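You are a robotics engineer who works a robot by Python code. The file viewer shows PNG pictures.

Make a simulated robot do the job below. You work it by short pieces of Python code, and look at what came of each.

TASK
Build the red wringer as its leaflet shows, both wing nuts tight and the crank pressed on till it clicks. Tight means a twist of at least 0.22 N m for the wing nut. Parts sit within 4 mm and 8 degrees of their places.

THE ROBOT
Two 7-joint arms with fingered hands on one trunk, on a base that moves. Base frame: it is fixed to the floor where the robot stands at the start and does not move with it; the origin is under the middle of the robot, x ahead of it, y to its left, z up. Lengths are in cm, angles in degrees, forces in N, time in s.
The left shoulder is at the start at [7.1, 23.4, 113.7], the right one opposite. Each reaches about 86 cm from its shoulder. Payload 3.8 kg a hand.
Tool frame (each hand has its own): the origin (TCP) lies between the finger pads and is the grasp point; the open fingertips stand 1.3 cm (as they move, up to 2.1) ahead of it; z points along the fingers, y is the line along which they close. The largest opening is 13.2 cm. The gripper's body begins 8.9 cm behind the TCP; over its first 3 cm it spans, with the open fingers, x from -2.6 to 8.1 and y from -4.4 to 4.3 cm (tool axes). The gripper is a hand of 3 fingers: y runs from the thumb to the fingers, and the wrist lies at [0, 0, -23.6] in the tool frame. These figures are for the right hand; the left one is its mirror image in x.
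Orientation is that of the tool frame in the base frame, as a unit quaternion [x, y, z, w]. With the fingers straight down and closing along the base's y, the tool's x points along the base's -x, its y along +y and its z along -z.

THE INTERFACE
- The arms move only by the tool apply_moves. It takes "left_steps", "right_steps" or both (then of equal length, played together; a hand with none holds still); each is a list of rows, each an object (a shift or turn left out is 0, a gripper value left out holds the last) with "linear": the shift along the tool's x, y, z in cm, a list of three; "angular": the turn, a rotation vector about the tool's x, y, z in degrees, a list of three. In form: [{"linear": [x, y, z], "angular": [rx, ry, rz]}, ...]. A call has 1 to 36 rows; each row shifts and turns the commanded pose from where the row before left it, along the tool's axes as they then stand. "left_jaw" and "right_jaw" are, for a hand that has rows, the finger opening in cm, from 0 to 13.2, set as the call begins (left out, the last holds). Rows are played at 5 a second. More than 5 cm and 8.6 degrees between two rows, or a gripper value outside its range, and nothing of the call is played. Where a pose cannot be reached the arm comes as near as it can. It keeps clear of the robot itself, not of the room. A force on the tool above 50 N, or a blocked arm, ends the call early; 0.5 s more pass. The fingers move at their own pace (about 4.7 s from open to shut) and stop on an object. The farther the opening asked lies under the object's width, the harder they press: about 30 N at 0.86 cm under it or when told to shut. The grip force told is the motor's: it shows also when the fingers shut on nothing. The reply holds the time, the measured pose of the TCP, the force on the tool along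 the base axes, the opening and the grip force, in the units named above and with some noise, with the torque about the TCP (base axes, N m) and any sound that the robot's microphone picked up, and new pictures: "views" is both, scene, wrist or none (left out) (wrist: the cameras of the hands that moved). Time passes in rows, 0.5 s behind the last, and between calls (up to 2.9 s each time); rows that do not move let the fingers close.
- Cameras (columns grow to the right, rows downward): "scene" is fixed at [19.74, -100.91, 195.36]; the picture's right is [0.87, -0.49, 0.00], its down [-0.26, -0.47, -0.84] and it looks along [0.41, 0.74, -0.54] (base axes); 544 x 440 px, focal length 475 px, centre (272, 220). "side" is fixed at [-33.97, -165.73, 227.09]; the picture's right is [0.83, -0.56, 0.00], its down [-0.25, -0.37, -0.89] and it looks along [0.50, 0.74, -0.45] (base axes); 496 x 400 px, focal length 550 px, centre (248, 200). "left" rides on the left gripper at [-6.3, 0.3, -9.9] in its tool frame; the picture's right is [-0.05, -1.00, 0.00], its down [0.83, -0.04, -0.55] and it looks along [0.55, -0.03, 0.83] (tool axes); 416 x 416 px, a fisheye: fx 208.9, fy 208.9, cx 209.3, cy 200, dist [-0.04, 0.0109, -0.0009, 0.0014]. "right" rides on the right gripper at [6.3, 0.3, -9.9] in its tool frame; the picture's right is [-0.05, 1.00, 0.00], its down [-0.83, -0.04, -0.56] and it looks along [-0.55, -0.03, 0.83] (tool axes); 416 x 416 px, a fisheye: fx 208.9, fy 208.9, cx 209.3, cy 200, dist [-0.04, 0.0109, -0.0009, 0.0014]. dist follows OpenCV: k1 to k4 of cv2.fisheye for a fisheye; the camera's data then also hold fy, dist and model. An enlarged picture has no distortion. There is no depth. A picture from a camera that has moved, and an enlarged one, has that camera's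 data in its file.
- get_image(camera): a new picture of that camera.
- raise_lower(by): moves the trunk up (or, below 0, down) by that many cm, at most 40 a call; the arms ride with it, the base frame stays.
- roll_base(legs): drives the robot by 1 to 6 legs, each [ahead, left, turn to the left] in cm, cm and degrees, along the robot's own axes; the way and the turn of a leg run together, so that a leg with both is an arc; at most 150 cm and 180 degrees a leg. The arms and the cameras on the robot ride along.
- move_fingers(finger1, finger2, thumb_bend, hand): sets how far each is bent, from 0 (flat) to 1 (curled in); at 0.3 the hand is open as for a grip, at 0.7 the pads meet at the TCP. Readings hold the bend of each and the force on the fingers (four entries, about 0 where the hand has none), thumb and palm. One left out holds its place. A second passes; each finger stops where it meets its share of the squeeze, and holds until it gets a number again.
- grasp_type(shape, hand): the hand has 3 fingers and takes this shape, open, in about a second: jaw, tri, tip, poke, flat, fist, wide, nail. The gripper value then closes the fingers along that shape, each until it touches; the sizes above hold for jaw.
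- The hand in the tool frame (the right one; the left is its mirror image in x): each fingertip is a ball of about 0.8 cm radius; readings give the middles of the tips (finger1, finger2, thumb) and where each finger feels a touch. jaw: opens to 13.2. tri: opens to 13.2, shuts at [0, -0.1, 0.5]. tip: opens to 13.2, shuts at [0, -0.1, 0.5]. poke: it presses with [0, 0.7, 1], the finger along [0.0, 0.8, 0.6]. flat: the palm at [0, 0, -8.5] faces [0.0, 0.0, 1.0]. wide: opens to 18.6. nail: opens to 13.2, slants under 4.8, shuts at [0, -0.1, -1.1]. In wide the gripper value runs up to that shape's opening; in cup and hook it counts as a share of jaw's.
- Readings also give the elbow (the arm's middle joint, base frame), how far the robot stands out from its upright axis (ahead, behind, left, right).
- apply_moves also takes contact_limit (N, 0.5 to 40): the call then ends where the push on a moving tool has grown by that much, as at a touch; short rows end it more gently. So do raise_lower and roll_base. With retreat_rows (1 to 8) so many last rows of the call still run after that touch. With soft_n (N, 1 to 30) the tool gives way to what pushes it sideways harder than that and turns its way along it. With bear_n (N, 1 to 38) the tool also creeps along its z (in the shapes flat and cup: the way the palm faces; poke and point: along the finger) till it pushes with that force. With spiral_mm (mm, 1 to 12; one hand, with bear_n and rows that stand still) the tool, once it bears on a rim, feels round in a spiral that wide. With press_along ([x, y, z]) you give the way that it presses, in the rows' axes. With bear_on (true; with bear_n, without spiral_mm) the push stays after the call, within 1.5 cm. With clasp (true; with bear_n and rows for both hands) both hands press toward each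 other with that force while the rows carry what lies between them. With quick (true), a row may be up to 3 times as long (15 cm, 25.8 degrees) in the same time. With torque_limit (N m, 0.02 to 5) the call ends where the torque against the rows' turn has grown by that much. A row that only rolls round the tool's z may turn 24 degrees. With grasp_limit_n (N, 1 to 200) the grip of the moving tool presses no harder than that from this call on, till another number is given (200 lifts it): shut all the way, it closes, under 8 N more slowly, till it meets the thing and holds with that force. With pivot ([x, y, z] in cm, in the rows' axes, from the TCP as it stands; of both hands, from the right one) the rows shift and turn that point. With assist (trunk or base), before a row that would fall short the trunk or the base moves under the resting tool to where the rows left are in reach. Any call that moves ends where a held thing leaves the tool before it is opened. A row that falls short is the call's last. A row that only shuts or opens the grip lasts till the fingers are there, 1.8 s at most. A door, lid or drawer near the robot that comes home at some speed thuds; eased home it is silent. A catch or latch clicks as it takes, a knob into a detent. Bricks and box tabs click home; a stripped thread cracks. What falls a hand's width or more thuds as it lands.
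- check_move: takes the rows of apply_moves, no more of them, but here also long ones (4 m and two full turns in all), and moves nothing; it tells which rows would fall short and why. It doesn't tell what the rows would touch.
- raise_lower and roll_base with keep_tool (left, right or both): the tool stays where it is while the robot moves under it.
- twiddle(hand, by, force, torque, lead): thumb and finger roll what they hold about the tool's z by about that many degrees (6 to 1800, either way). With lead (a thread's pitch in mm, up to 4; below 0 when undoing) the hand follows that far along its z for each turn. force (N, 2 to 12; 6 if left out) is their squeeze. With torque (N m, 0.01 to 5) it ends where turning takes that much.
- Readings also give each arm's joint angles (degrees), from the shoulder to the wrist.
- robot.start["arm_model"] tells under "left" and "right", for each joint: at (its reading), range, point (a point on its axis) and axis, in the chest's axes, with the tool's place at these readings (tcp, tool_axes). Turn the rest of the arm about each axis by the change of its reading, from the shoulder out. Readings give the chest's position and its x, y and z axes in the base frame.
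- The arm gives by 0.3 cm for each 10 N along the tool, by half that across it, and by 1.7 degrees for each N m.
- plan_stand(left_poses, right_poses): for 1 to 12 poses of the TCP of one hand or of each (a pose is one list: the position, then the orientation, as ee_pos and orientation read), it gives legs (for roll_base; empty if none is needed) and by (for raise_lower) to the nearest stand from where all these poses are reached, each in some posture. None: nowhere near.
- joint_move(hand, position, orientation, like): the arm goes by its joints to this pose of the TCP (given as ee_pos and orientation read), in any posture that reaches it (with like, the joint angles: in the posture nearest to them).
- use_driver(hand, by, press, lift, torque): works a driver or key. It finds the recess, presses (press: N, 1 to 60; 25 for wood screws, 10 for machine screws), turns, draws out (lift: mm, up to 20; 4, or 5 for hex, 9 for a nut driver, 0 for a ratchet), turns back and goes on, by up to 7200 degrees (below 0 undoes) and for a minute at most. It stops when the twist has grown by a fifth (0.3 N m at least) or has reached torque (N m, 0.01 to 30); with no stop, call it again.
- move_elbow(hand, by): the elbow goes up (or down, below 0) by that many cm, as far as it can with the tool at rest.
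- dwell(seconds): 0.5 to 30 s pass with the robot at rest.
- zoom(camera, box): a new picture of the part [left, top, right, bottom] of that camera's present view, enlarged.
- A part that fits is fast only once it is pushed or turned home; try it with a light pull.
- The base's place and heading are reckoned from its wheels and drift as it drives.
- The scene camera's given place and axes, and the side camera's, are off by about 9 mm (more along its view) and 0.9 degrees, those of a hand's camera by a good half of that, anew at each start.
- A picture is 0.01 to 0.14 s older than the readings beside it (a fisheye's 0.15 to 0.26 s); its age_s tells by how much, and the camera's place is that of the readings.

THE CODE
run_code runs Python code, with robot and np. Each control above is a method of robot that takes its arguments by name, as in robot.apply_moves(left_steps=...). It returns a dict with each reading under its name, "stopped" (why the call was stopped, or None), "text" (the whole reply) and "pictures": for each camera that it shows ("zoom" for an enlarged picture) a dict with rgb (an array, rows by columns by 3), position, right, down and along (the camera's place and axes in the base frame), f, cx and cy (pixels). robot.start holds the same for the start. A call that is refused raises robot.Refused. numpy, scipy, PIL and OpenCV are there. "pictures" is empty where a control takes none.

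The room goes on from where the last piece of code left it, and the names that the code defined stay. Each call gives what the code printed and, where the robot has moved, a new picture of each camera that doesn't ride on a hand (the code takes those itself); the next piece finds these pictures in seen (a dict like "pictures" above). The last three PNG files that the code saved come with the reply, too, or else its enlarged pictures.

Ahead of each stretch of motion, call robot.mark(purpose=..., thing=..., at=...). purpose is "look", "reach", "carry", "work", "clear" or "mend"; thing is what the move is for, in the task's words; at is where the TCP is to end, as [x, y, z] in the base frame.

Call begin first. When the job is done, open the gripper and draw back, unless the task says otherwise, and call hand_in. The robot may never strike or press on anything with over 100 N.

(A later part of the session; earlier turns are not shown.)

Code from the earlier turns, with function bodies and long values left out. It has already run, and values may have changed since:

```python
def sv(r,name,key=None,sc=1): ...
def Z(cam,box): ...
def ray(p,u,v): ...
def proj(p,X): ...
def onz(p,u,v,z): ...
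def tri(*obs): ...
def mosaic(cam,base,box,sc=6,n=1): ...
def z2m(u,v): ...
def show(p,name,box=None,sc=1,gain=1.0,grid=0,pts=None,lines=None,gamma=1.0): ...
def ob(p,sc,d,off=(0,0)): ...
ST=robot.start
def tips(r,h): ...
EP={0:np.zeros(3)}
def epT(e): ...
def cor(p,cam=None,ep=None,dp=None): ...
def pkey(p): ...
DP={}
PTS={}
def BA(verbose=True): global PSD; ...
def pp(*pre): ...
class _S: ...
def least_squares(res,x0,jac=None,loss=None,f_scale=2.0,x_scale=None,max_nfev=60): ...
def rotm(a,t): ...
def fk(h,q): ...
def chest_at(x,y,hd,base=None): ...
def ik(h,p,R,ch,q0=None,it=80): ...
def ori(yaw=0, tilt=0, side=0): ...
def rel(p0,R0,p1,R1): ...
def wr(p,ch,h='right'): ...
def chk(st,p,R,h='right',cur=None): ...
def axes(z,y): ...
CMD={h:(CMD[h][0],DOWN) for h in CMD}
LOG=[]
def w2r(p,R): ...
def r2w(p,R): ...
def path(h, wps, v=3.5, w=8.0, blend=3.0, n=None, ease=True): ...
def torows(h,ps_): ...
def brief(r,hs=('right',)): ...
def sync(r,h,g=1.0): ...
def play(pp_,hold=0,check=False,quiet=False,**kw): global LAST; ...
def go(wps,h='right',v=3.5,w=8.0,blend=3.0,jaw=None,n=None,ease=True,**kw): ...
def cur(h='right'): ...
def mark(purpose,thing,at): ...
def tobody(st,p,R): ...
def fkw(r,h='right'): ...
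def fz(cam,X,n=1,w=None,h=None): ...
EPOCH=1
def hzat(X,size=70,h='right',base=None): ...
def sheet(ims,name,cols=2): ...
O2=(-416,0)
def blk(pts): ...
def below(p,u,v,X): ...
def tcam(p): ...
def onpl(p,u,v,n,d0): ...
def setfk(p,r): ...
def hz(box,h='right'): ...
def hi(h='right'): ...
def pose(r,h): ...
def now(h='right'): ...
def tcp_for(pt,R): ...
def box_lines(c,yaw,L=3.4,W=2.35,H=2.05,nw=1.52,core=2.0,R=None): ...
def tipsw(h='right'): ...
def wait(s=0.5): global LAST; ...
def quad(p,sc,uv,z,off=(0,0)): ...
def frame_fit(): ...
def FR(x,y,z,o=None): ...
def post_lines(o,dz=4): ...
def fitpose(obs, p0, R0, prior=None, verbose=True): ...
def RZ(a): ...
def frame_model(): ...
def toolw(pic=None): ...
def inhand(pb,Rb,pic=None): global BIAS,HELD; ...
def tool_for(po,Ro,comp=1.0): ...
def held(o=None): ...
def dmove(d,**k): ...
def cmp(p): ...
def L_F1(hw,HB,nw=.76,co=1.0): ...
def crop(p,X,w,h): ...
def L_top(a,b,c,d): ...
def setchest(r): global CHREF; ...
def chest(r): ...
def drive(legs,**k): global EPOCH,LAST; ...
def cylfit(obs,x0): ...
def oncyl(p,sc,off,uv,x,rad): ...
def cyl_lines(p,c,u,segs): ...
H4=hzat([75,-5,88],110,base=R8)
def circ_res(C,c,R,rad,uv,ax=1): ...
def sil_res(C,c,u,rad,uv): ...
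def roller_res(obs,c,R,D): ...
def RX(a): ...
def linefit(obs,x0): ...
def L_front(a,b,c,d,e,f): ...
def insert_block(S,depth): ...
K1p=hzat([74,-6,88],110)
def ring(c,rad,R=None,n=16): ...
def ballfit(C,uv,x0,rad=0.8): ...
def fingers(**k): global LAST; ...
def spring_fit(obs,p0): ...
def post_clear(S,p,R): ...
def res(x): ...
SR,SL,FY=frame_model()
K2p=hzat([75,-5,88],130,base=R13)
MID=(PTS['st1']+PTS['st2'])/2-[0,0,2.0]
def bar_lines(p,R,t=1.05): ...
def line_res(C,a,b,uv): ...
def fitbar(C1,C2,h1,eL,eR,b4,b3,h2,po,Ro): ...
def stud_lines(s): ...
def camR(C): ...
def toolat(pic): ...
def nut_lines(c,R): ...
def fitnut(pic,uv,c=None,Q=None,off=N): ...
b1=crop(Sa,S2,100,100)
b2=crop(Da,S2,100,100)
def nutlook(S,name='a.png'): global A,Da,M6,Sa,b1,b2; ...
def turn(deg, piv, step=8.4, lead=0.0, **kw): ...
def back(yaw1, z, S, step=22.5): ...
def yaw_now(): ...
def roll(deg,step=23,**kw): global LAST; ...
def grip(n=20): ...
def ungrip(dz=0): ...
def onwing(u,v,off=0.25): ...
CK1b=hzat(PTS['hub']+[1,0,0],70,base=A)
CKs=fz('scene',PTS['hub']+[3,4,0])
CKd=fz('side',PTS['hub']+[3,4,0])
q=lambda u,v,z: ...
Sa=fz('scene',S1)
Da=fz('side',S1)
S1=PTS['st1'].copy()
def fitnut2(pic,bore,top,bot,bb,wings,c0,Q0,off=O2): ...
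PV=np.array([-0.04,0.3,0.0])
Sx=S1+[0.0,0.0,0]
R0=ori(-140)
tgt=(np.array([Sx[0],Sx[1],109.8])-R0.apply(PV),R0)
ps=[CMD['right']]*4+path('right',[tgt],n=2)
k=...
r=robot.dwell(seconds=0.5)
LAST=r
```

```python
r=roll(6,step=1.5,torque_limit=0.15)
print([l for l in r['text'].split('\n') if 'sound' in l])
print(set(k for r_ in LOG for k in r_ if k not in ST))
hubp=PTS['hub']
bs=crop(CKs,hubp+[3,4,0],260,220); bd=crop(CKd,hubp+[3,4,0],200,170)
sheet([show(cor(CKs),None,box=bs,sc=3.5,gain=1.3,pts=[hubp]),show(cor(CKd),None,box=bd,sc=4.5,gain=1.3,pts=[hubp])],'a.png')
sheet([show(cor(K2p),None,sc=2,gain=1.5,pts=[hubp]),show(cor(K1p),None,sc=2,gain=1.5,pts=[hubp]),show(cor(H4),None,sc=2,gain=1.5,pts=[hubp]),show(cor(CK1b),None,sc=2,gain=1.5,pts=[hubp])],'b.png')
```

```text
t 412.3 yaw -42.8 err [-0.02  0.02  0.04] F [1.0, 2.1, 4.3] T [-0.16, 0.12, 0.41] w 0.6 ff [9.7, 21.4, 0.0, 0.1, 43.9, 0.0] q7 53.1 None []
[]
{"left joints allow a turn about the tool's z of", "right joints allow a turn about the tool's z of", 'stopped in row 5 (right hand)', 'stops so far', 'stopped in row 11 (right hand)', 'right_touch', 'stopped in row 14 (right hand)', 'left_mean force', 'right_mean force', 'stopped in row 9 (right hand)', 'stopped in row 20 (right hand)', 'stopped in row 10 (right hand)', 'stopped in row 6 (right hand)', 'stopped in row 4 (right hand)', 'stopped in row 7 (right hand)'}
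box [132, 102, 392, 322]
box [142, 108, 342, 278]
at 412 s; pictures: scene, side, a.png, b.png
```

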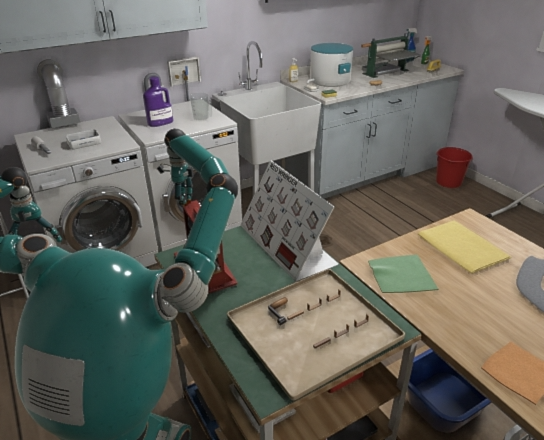

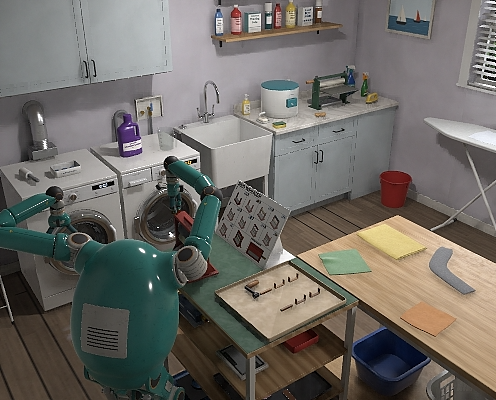

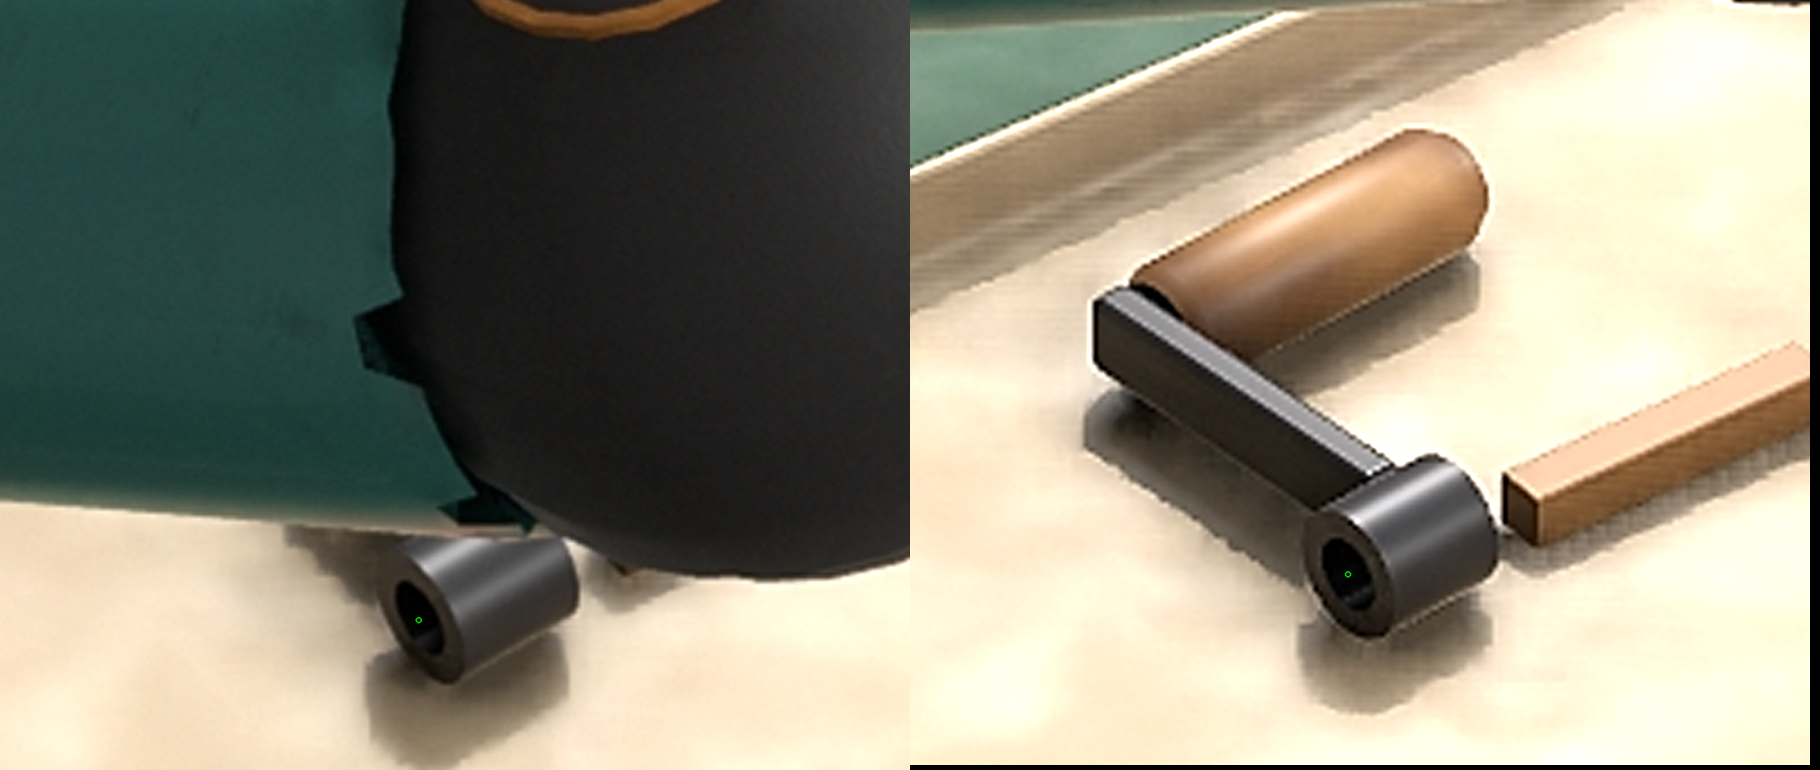

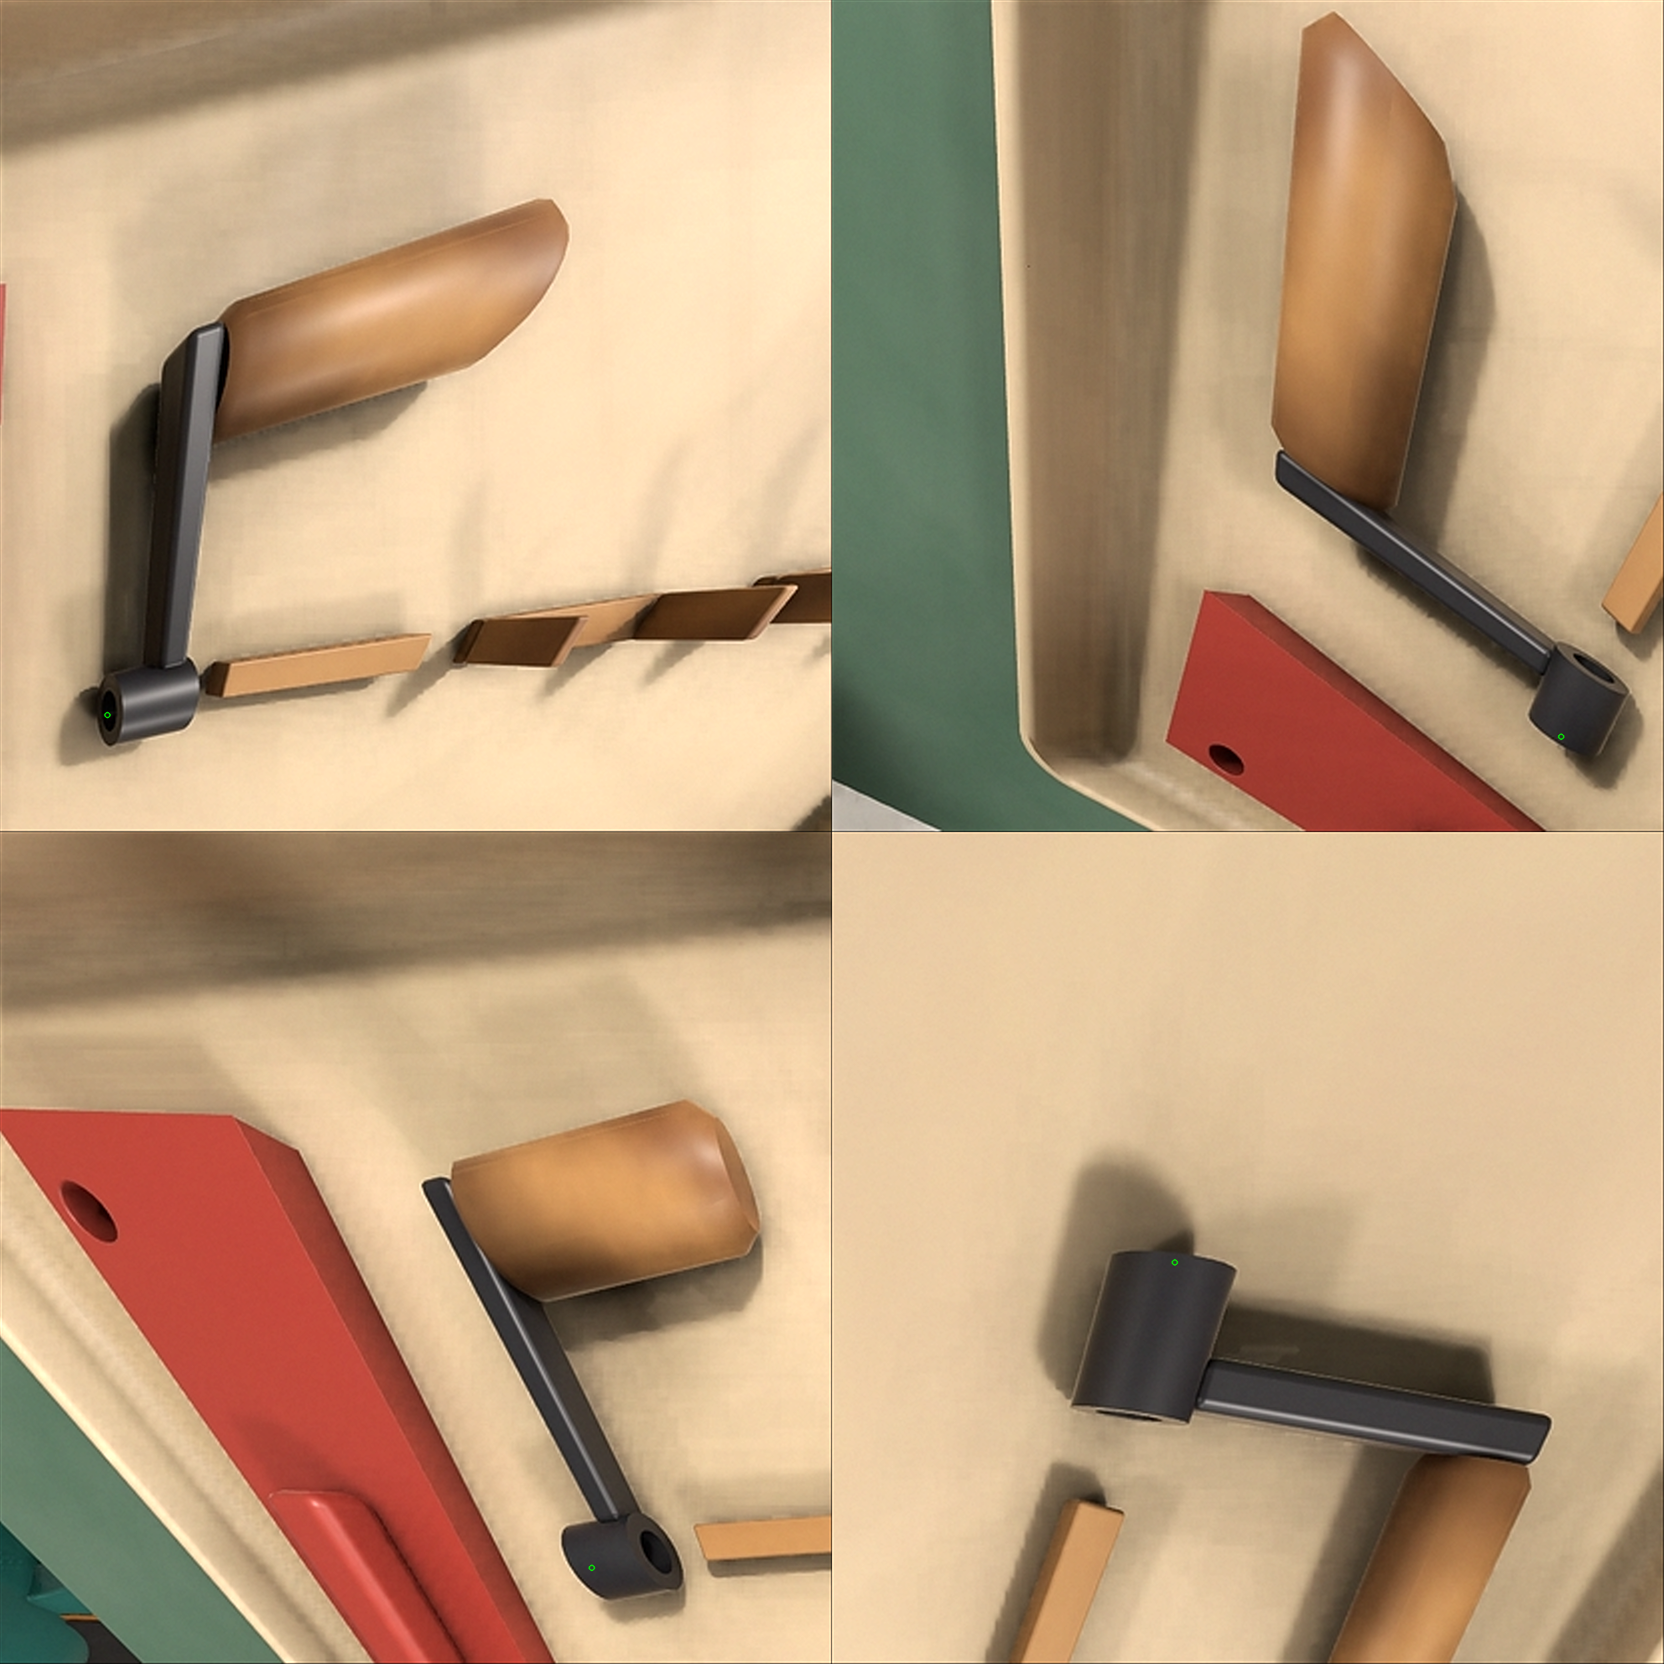

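```python
c2,c1,c4,cb_=cor(K2p),cor(K1p),cor(H4),cor(CK1b); cd=cor(CKd)
T=lambda *o:tri(*[(c,u/2,v/2) for c,u,v in o])
rear=T((c1,766,668),(c4,654,721),(cb_,298,582)); print('rear',rear)
ae=T((c2,208,327),(c1,449,466),(c4,436,351),(cb_,710,608)); print('arm end top',ae)
aj=T((c2,174,665),(c4,614,686),(cb_,369,563)); print('arm root top',aj)
rl=T((c4,700,711),(cb_,263,674),(c2,225,680)); print('rail',rl)
he=onz(c4,738/2,342/2,87.75); print('handle end',he.round(2),'hub',hubp.round(2))
print('hub dia',np.linalg.norm(onz(cb_,240/2,574/2,87.67)-onz(cb_,357/2,590/2,87.67)),'bore',np.linalg.norm(onz(cb_,264/2,579/2,87.67)-onz(cb_,330/2,586/2,87.67)))
print('handle sides',[onz(cb_,u/2,v/2,87.75).round(2) for u,v in[(574,641),(698,656),(503,831),(614,831)]],[onz(c1,u/2,v/2,87.75).round(2) for u,v in[(440,426),(470,30),(567,504),(624,205)]])
print('arm faces',[onz(cb_,u/2,v/2,88.45).round(2) for u,v in[(376,530),(364,577),(717,586),(702,632)]])
PIN=FR(0,-12.76,-10.25,MID); print(PIN)
fy=RZ(FY).apply([0,1,0]); fx=RZ(FY).apply([1,0,0])
P={'pick':(np.array([79,-0.5,88.2]),ori(180)),'pre':(PIN-9*fy+8*fx+[0,0,.4],ori(90+FY)),'on':(PIN-6*fy+8*fx+[0,0,.4],ori(90+FY)),'hang':(PIN-6*fy+[0,0,-7.6],ori(90+FY)),
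   'p20':(PIN-4*fy,ori(90+FY,20)),'p45':(PIN-4*fy,ori(90+FY,45)),'p70':(PIN-4*fy,ori(90+FY,70)),'p90':(PIN-4*fy,ori(90+FY,90)),'p90b':(PIN-4*fy,axes(fy,[0,0,1])),'p90c':(PIN-4*fy,axes(fy,[0,0,-1])),'p90d':(PIN-4*fy,axes(fy,fx))}
for hd in (41.7,14,-10):
    for k,v in P.items(): print(hd,k,chk((23.36,3.68,hd),*w2r(*v),cur=LAST)[:260])
```

```text
rear (array([75.2494494 , -8.38197509, 87.52474197]), [0.17, 0.1, 0.07])
arm end top (array([73.67747891, -0.97496727, 88.1128229 ]), [0.08, 0.12, 0.05, 0.08])
arm root top (array([74.66143152, -7.39917216, 88.07109454]), [0.03, 0.03, 0.02])
rail (array([76.71921816, -8.11975349, 87.34915582]), [0.06, 0.13, 0.08])
handle end [80.69 -0.73 87.75] hub [73.02 -8.7  87.72]
hub dia 2.255259890384809 bore 1.2625254385064792
handle sides [array([74.66, -2.9 , 87.75]), array([74.24, -0.46, 87.75]), array([77.9 , -2.33, 87.75]), array([77.3 , -0.12, 87.75])] [array([74.19, -0.53, 87.75]), array([79.97,  0.29, 87.75]), array([74.92, -3.13, 87.75]), array([80.16, -2.36, 87.75])]
arm faces [array([74.23, -7.65, 88.45]), array([74.9 , -7.51, 88.45]), array([73.34, -1.26, 88.45]), array([74.  , -1.06, 88.45])]
[63.4516497  16.64868962 96.54693795]
41.7 pick every row is in reach
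41.7 pre every row is in reach
41.7 on every row is in reach
41.7 hang every row is in reach
41.7 p20 right hand would fall short: row 1 (row 1: joint 4, 6 at its end (1 is at the shoulder); short by 1.9 cm and 8.0 degrees; another posture of the arm reaches the last pose; with assist the robot looks for a place from which the rows are in reach)
41.7 p45 right hand would fall short: row 1 (row 1: joint 4 at its end (1 is at the shoulder); short by 11.5 cm and 49.0 degrees; the last pose is in reach with the trunk moved by 5.0 cm; with assist the robot looks for a place from which the rows are in reach)
41.7 p70 right hand would fall short: row 1 (row 1: joint 4 at its end (1 is at the shoulder); short by 15.1 cm and 67.0 degrees; the last pose is in reach with the trunk moved by 5.0 cm; with assist the robot looks for a place from which the rows are in reach)
41.7 p90 right hand would fall short: row 1 (row 1: joint 4 at its end (1 is at the shoulder); short by 16.6 cm and 78.0 degrees; another posture of the arm reaches the last pose; with assist the robot looks for a place from which the rows are in reach)
41.7 p90b right hand would fall short: row 1 (row 1: joint 4 at its end (1 is at the shoulder); short by 16.0 cm and 50.0 degrees; another posture of the arm reaches the last pose; with assist the robot looks for a place from which the rows are in reach)
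41.7 p90c every row is in reach
41.7 p90d right hand would fall short: row 1 (row 1: joint 4 at its end (1 is at the shoulder); short by 11.7 cm and 39.0 degrees; another posture of the arm reaches the last pose; with assist the robot looks for a place from which the rows are in reach)
14 pick every row is in reach
14 pre every row is in reach
14 on every row is in reach
14 hang every row is in reach
14 p20 every row is in reach
14 p45 every row is in reach
14 p70 every row is in reach
14 p90 right hand would fall short: row 1 (row 1: joint 3, 4 at its end (1 is at the shoulder); short by 7.7 cm and 68.0 degrees; another posture of the arm reaches the last pose; with assist the robot looks for a place from which the rows are in reach)
14 p90b every row is in reach
14 p90c every row is in reach
14 p90d every row is in reach
-10 pick every row is in reach
-10 pre every row is in reach
-10 on every row is in reach
-10 hang every row is in reach
-10 p20 every row is in reach
-10 p45 every row is in reach
-10 p70 every row is in reach
-10 p90 every row is in reach
-10 p90b every row is in reach
-10 p90c every row is in reach
-10 p90d every row is in reach
at 412 s; pictures: scene, side
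```

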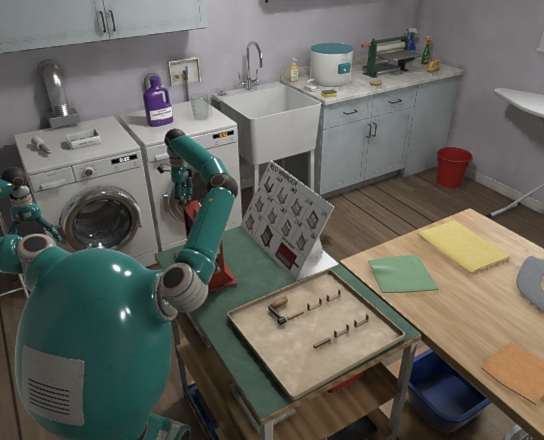

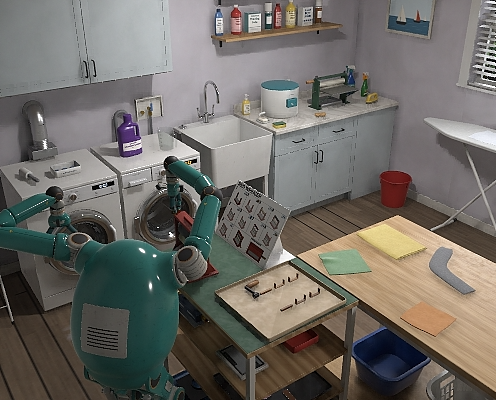

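```python
nutlook(S1,'c.png'); Sa0,Da0=Sa,Da
p,R=cur()
mark('clear','wing nut',p+[0,0,6.5])
r=go([],jaw=4.2,hold=1,quiet=True); print(r['right_grip_width'],r['right_torque'],r['right_finger forces'])
r=go([(p+[0,0,3.5],R),(p+[0.5,-1.5,7],RZ(8)*R)],v=2.5)
Sa=fz('scene',S1); Da=fz('side',S1)
sheet([show(cor(Sa0),None,box=b1,sc=8,gain=1.3),show(cor(Sa),None,box=b1,sc=8,gain=1.3),show(cor(Da0),None,box=b2,sc=8,gain=1.3),show(cor(Da),None,box=b2,sc=8,gain=1.3)],'c.png')
mark('reach','crank',[78,-1.3,88.2])
r=drive([[0,0,-37.5]])
print(r['right_elbow'],r['left_ee_pos'])
A=hi(); CK2=hzat(hubp+[3,4,0],100,base=A)
CKs=fz('scene',hubp+[3,4,0])
sheet([show(cor(A),None,sc=2,pts=[hubp,PTS['tc2'],PIN,PTS['st2']+[0,0,.4]]),show(cor(CK2),None,sc=2,gain=1.4,pts=[hubp])],'a.png')
```

```text
4.2 [-0.02, 0.0, -0.01] [0.1, 0.0, 0.0, 0.0, 0.1, 0.1]
t 415.4 right pos [ 63.15  39.21 116.34] err [ 0.01 -0.06 -0.18] [ 0.3 -0.4  0.5] F [-0.7, 1.2, 0.0] T [0.01, 0.0, -0.03] w 4.2 gf 0.0 ff [0.1, 0.1, 0.0, 0.0, 0.1, 0.1]
   q [136.8, 33.9, -77.9, 57.0, 113.1, -107.1, 43.2] tips [[1.17, 2.88, 0.54], [-1.26, 2.88, 0.44], [-0.01, -3.01, 0.38]] chest [25.25, 5.4, 112.7]
   extra {"right joints allow a turn about the tool's z of": [150.0, -210.0], 'stops so far': 1}
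t 417.6 right pos [ 76.26   8.53 116.7 ] err [0. 0. 0.] [-0.  0. -0.] F [-0.8, 0.3, -0.7] T [0.02, 0.03, 0.0] w 4.2 gf 0.1 ff [0.0, 0.0, 0.0, 0.0, 0.0, 0.0]
   q [136.8, 33.9, -78.0, 57.0, 113.1, -107.1, 43.3] tips [[1.17, 2.88, 0.54], [-1.26, 2.88, 0.44], [-0.01, -3.01, 0.38]] chest [25.82, 3.95, 112.87]
   extra {'stops so far': 1}
[23.63, 4.08, 4.4]
[60.11, -15.81, 130.36] [44.13, 47.7, 103.9]
at 418 s; pictures: scene, side, c.png, a.png
```

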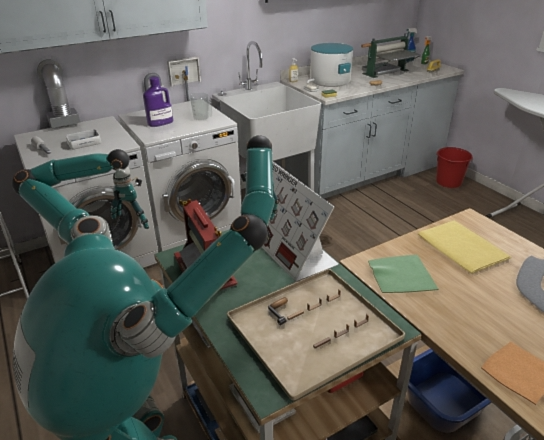

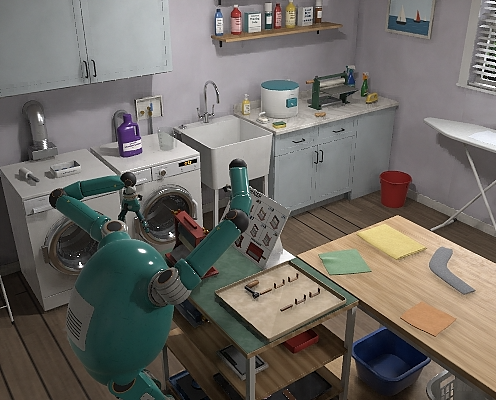

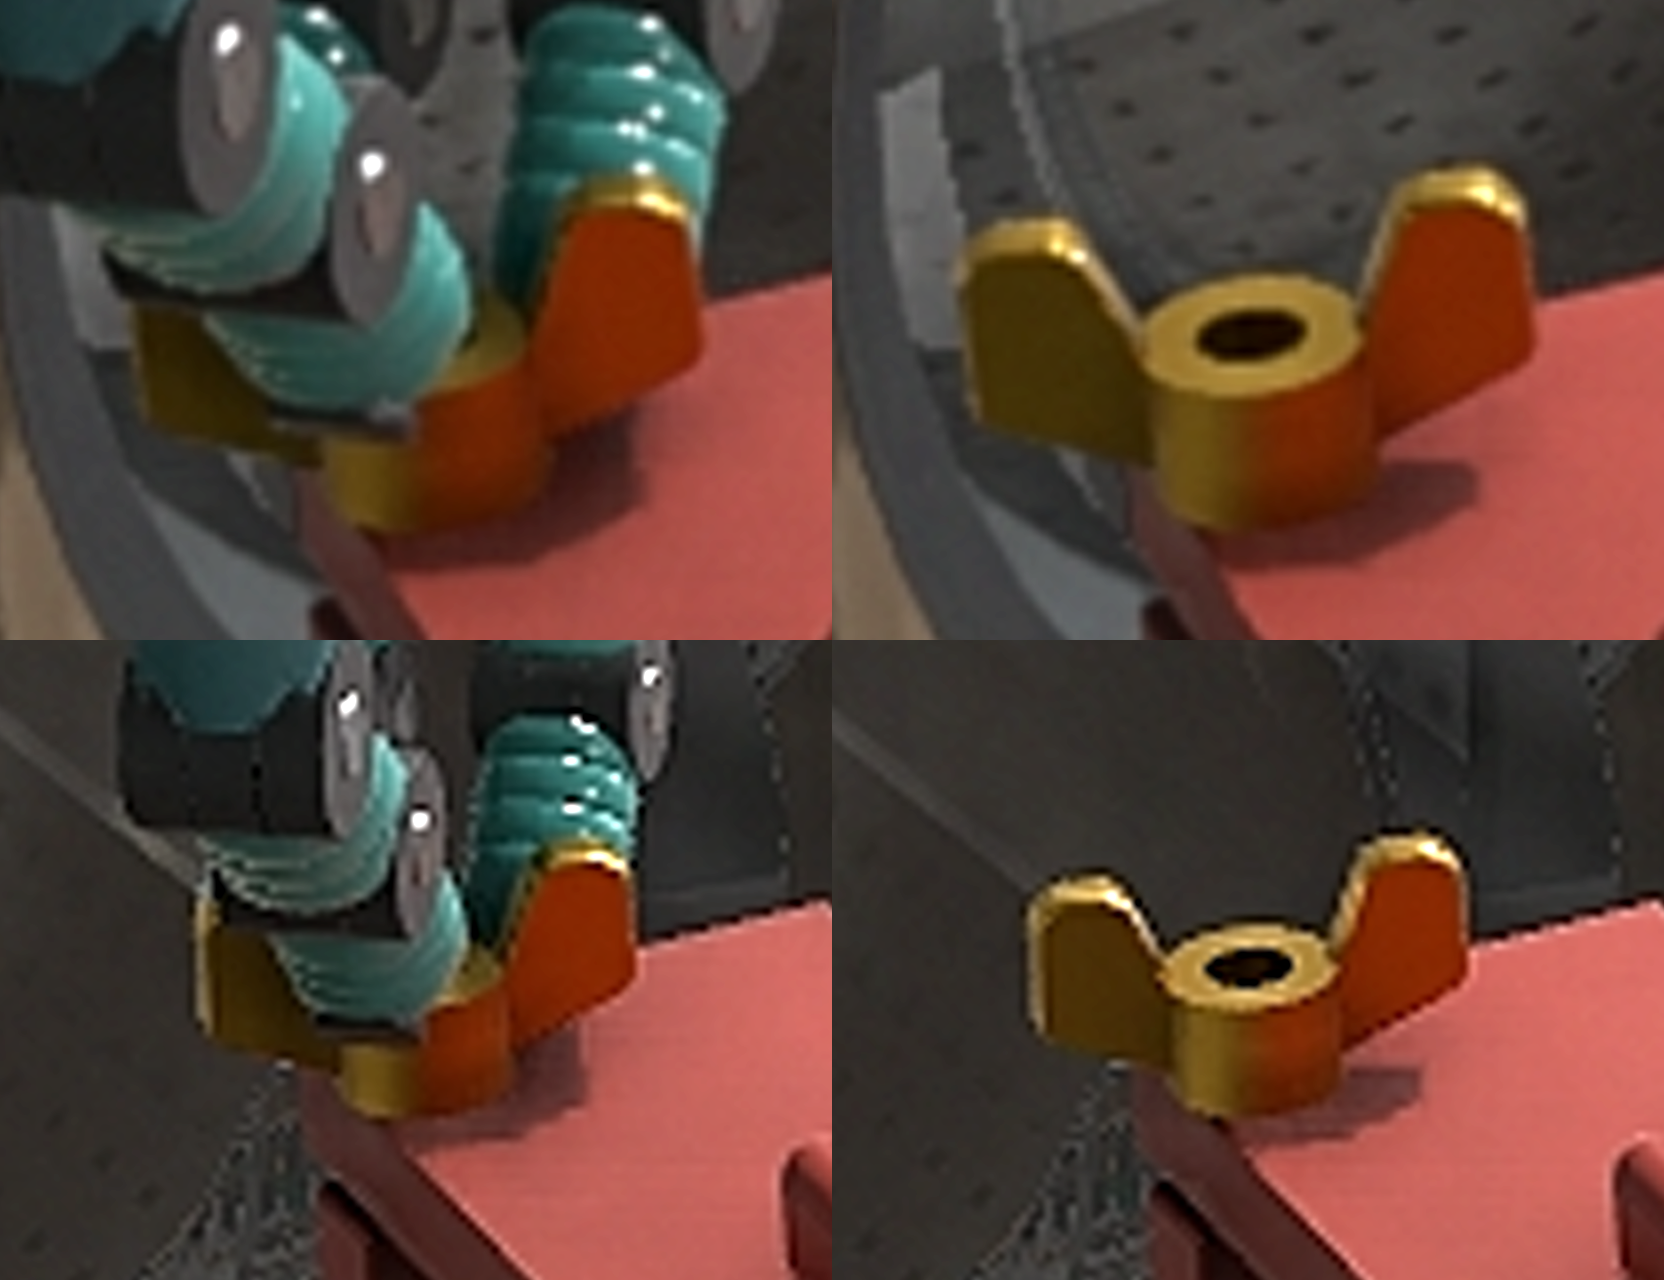

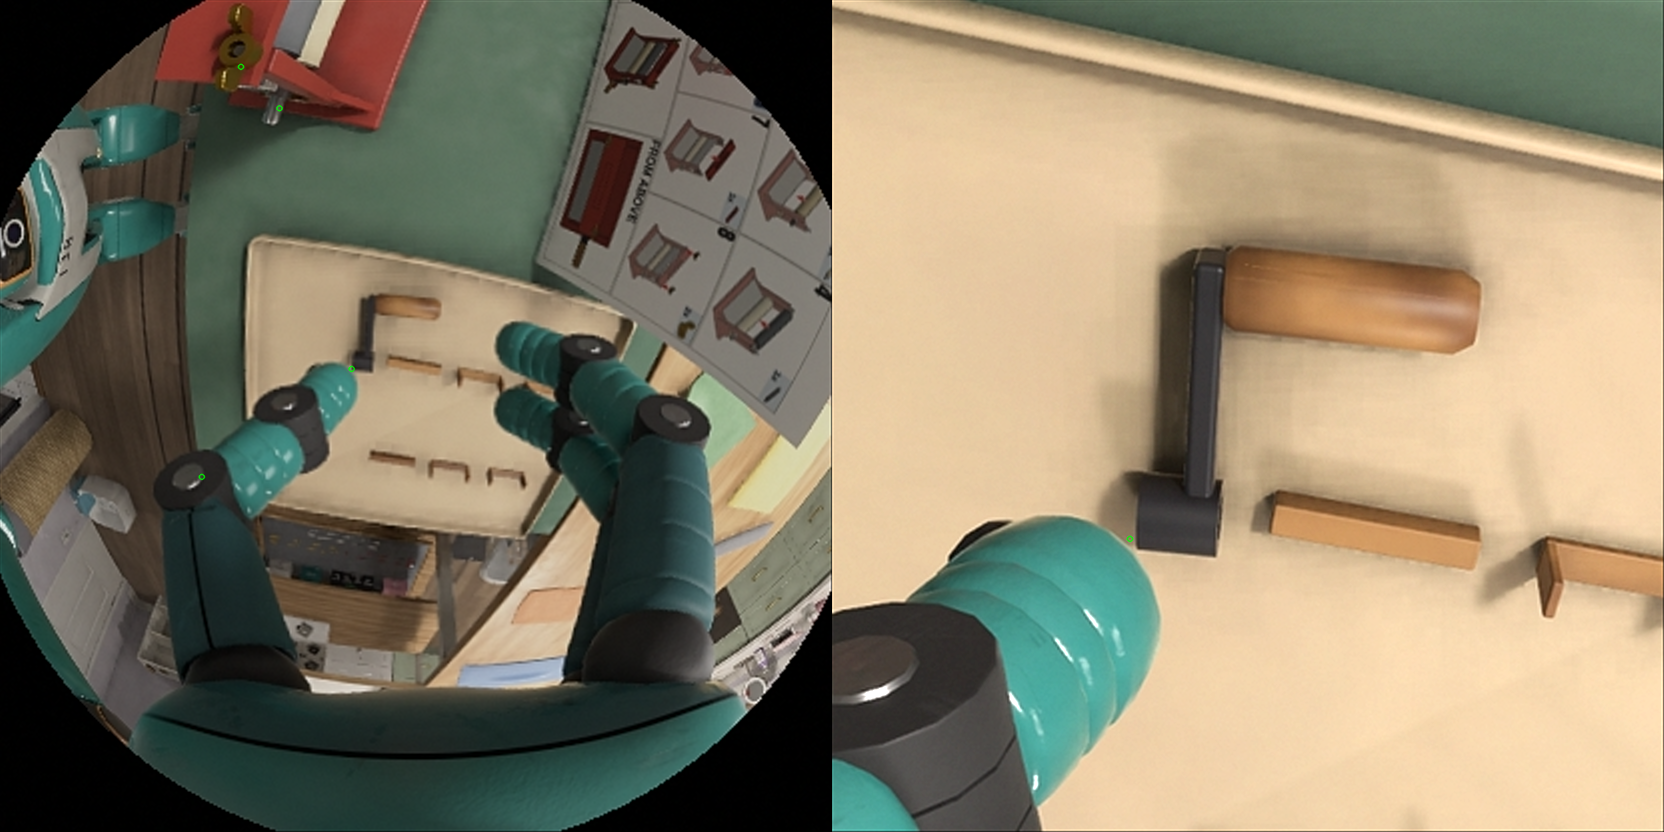

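```python
PZ1=hz([95,5,165,75]); LF1=hz([265,55,335,140]); LF2=hz([295,5,350,60])
Ls=fz('scene',np.array([91,30,92.]))
sheet([show(cor(PZ1),None,sc=2,gain=1.5),show(LF1,None,sc=2,gain=1.5),show(LF2,None,sc=2,gain=1.5),show(Ls,None,sc=1.5,gain=1.5)],'a.png')
```

```text
at 418 s; pictures: a.png
```

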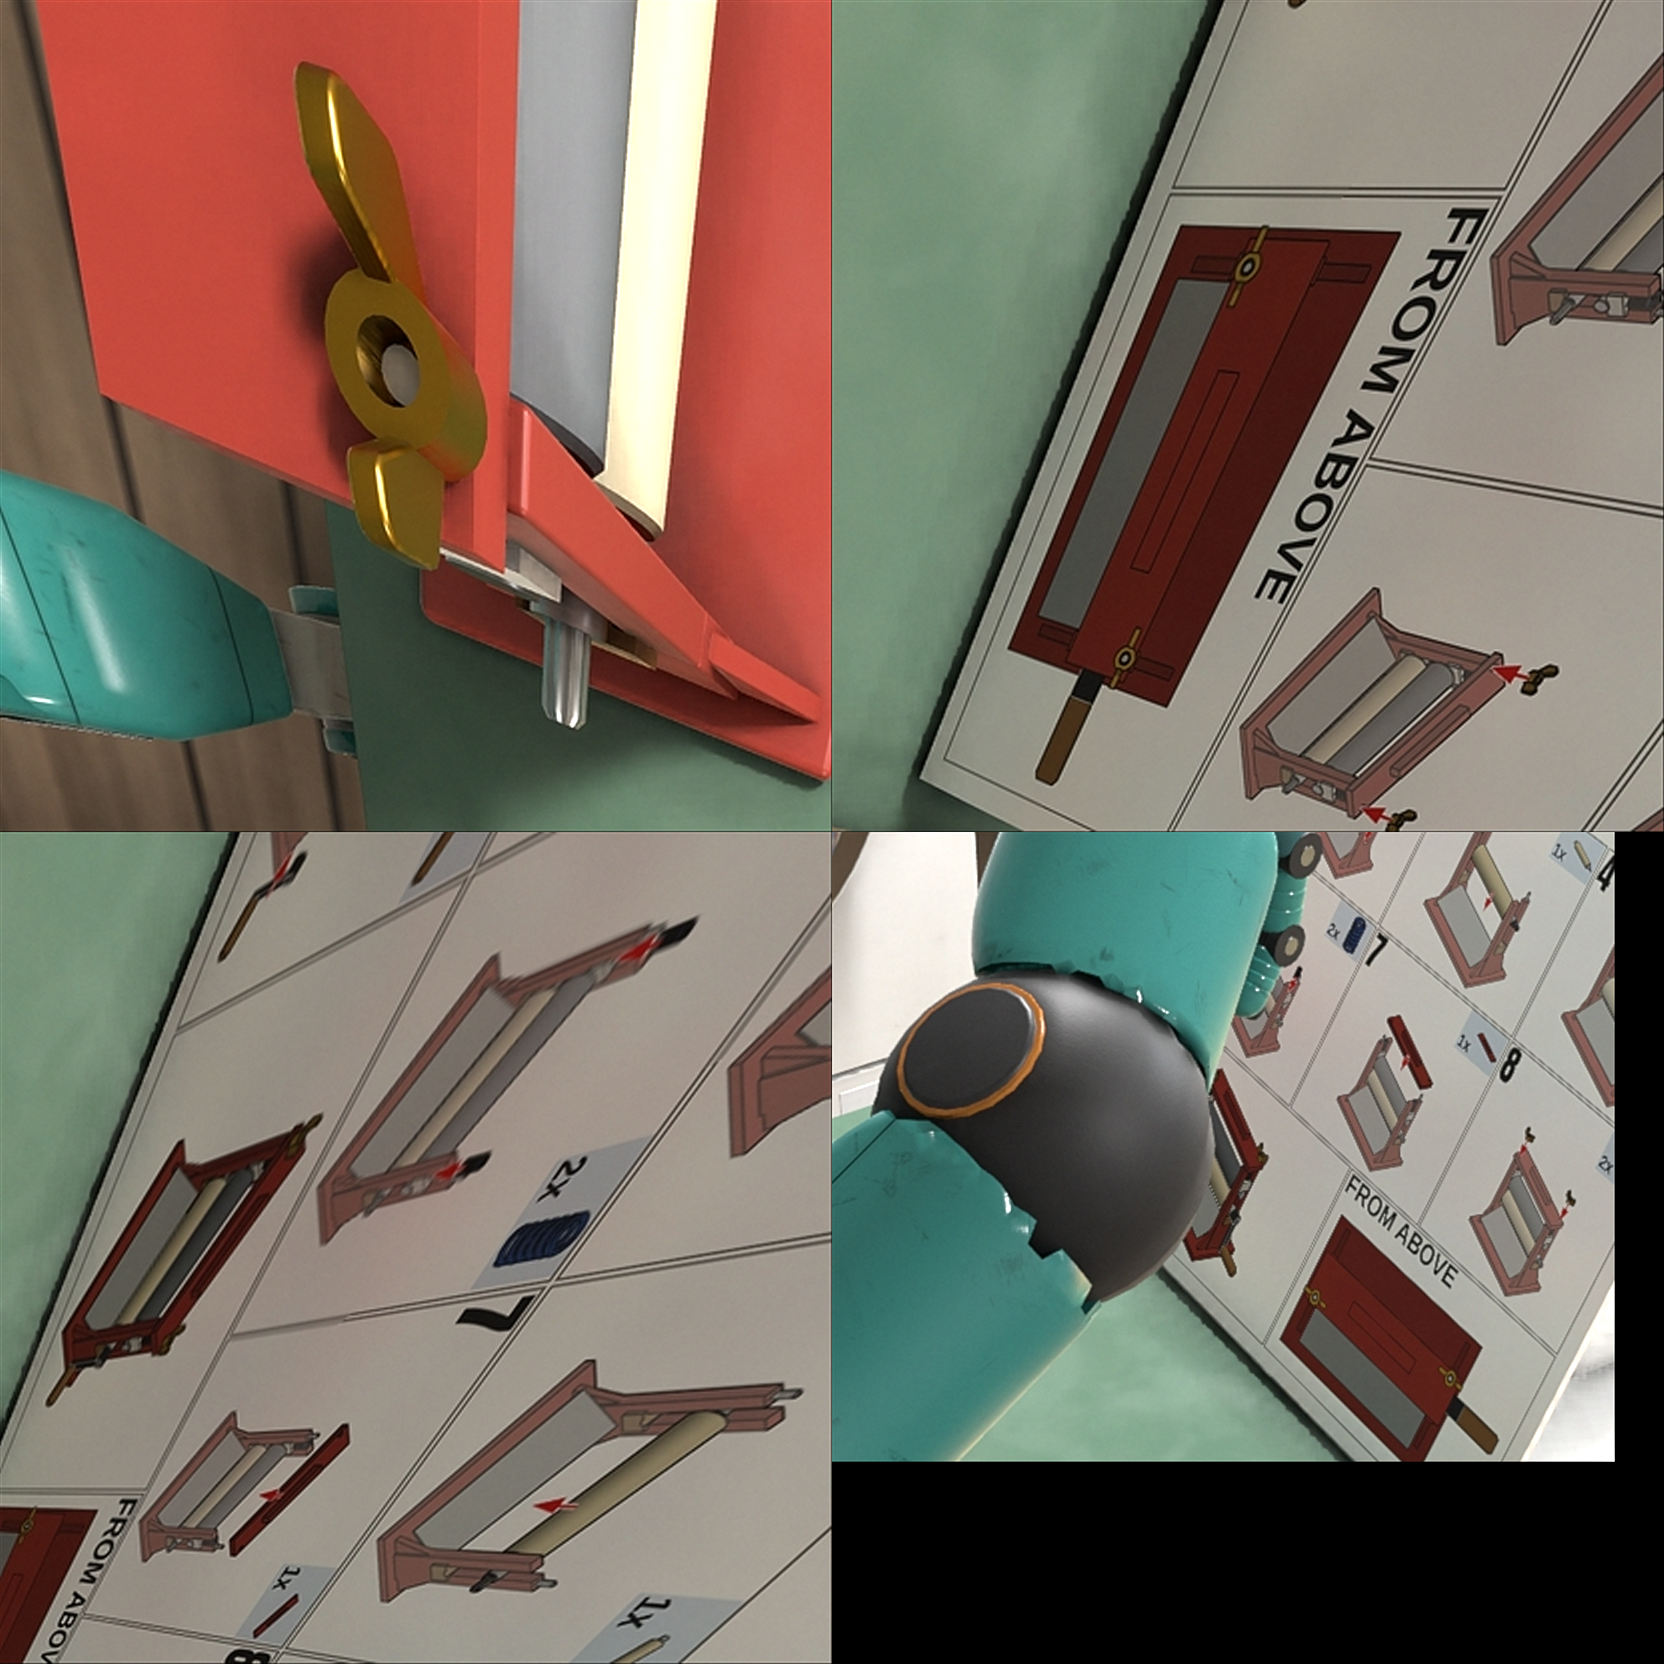

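```python
ob(PZ1,2,{'st2':(402,377)}); ob(CK2,2,{'hub':(1139,515)},O2)
BA(False); print(EP[EPOCH].round(2),DP[pkey(CK2)].round(2),PTS['hub'].round(2))
C=cor(CK2); q=lambda u,v,z:onz(C,u/2-416,v/2,z)
a0=(q(1240,246,87.75)+q(1236,332,87.75))/2; a1=(q(1462,270,87.75)+q(1455,354,87.75))/2; ya=np.degrees(np.arctan2(*(a1-a0)[1::-1]))
print(a0.round(2),a1.round(2),ya,np.linalg.norm(q(1240,246,87.75)-q(1236,332,87.75)))
ua=(a1-a0)/np.linalg.norm(a1-a0); ub=np.cross([0,0,1],ua); hubp=PTS['hub'].copy()
print('a,b of handle ends',(a0-hubp)@ua,(a1-hubp)@ua,(a0-hubp)@ub)
gp=a0+ua*(5.9-(a0-hubp)@ua); RC=ori(ya); G=tcp_for(gp,RC); print(G)
wp=[(G+[-0.5,2,12],ori(ya-12)),(G+[0,0,4.2],RC)]
go(wp,check=True)
r=go(wp,hold=2,jaw=3.8)
A=hi(); CK3=hzat(hubp+ua*1.1,70,base=A); CK4=hzat(gp-ua*1.5,130,base=A)
sheet([show(cor(A),None,sc=2,pts=[hubp,gp]+list(tipsw())),show(cor(CK3),None,sc=2,gain=1.4,pts=[hubp]),show(cor(CK4),None,sc=2,gain=1.4,pts=[a0,a1,gp])],'a.png')
```

```text
[ 0.26  0.13 -0.49] [ 0.    0.   -0.04  0.06  0.   -0.  ] [72.99 -8.75 87.78]
[74.44 -1.65 87.75] [80.11 -0.88 87.75] 7.713325212435009 2.319432150061425
a,b of handle ends 2.3931643048780047 8.118105003892055 6.8398240297985975
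[77.90850787 -1.13311    88.18      ]
{'right_steps': 13} every row is in reach
right fingertips at the last pose, as now bent (base frame): [[76.2, 1.6, 91.8], [78.6, 1.9, 91.8], [78.2, -4.1, 91.8]]
t 420.7 right pos [77.82 -1.16 92.38] err [-0.09 -0.03 -0.  ] [ 0.1  0.2 -0. ] F [0.7, -0.2, 0.0] T [0.01, 0.04, -0.02] w 3.9 gf 0.0 ff [0.0, 0.0, 0.0, 0.0, 0.0, 0.1]
   q [108.3, 48.5, -78.0, 87.5, 96.4, -87.1, -31.3] tips [[1.19, 2.67, 0.49], [-1.22, 2.66, 0.64], [0.01, -2.78, 0.38]] chest [25.82, 3.94, 112.89]
   extra {'left_mean force': [0.44, -0.37, 0.0], 'right_mean force': [0.28, -0.16, 0.0], "right joints allow a turn about the tool's z of": [200.0, -140.0], 'stops so far': 1}
at 421 s; pictures: scene, side, a.png
```

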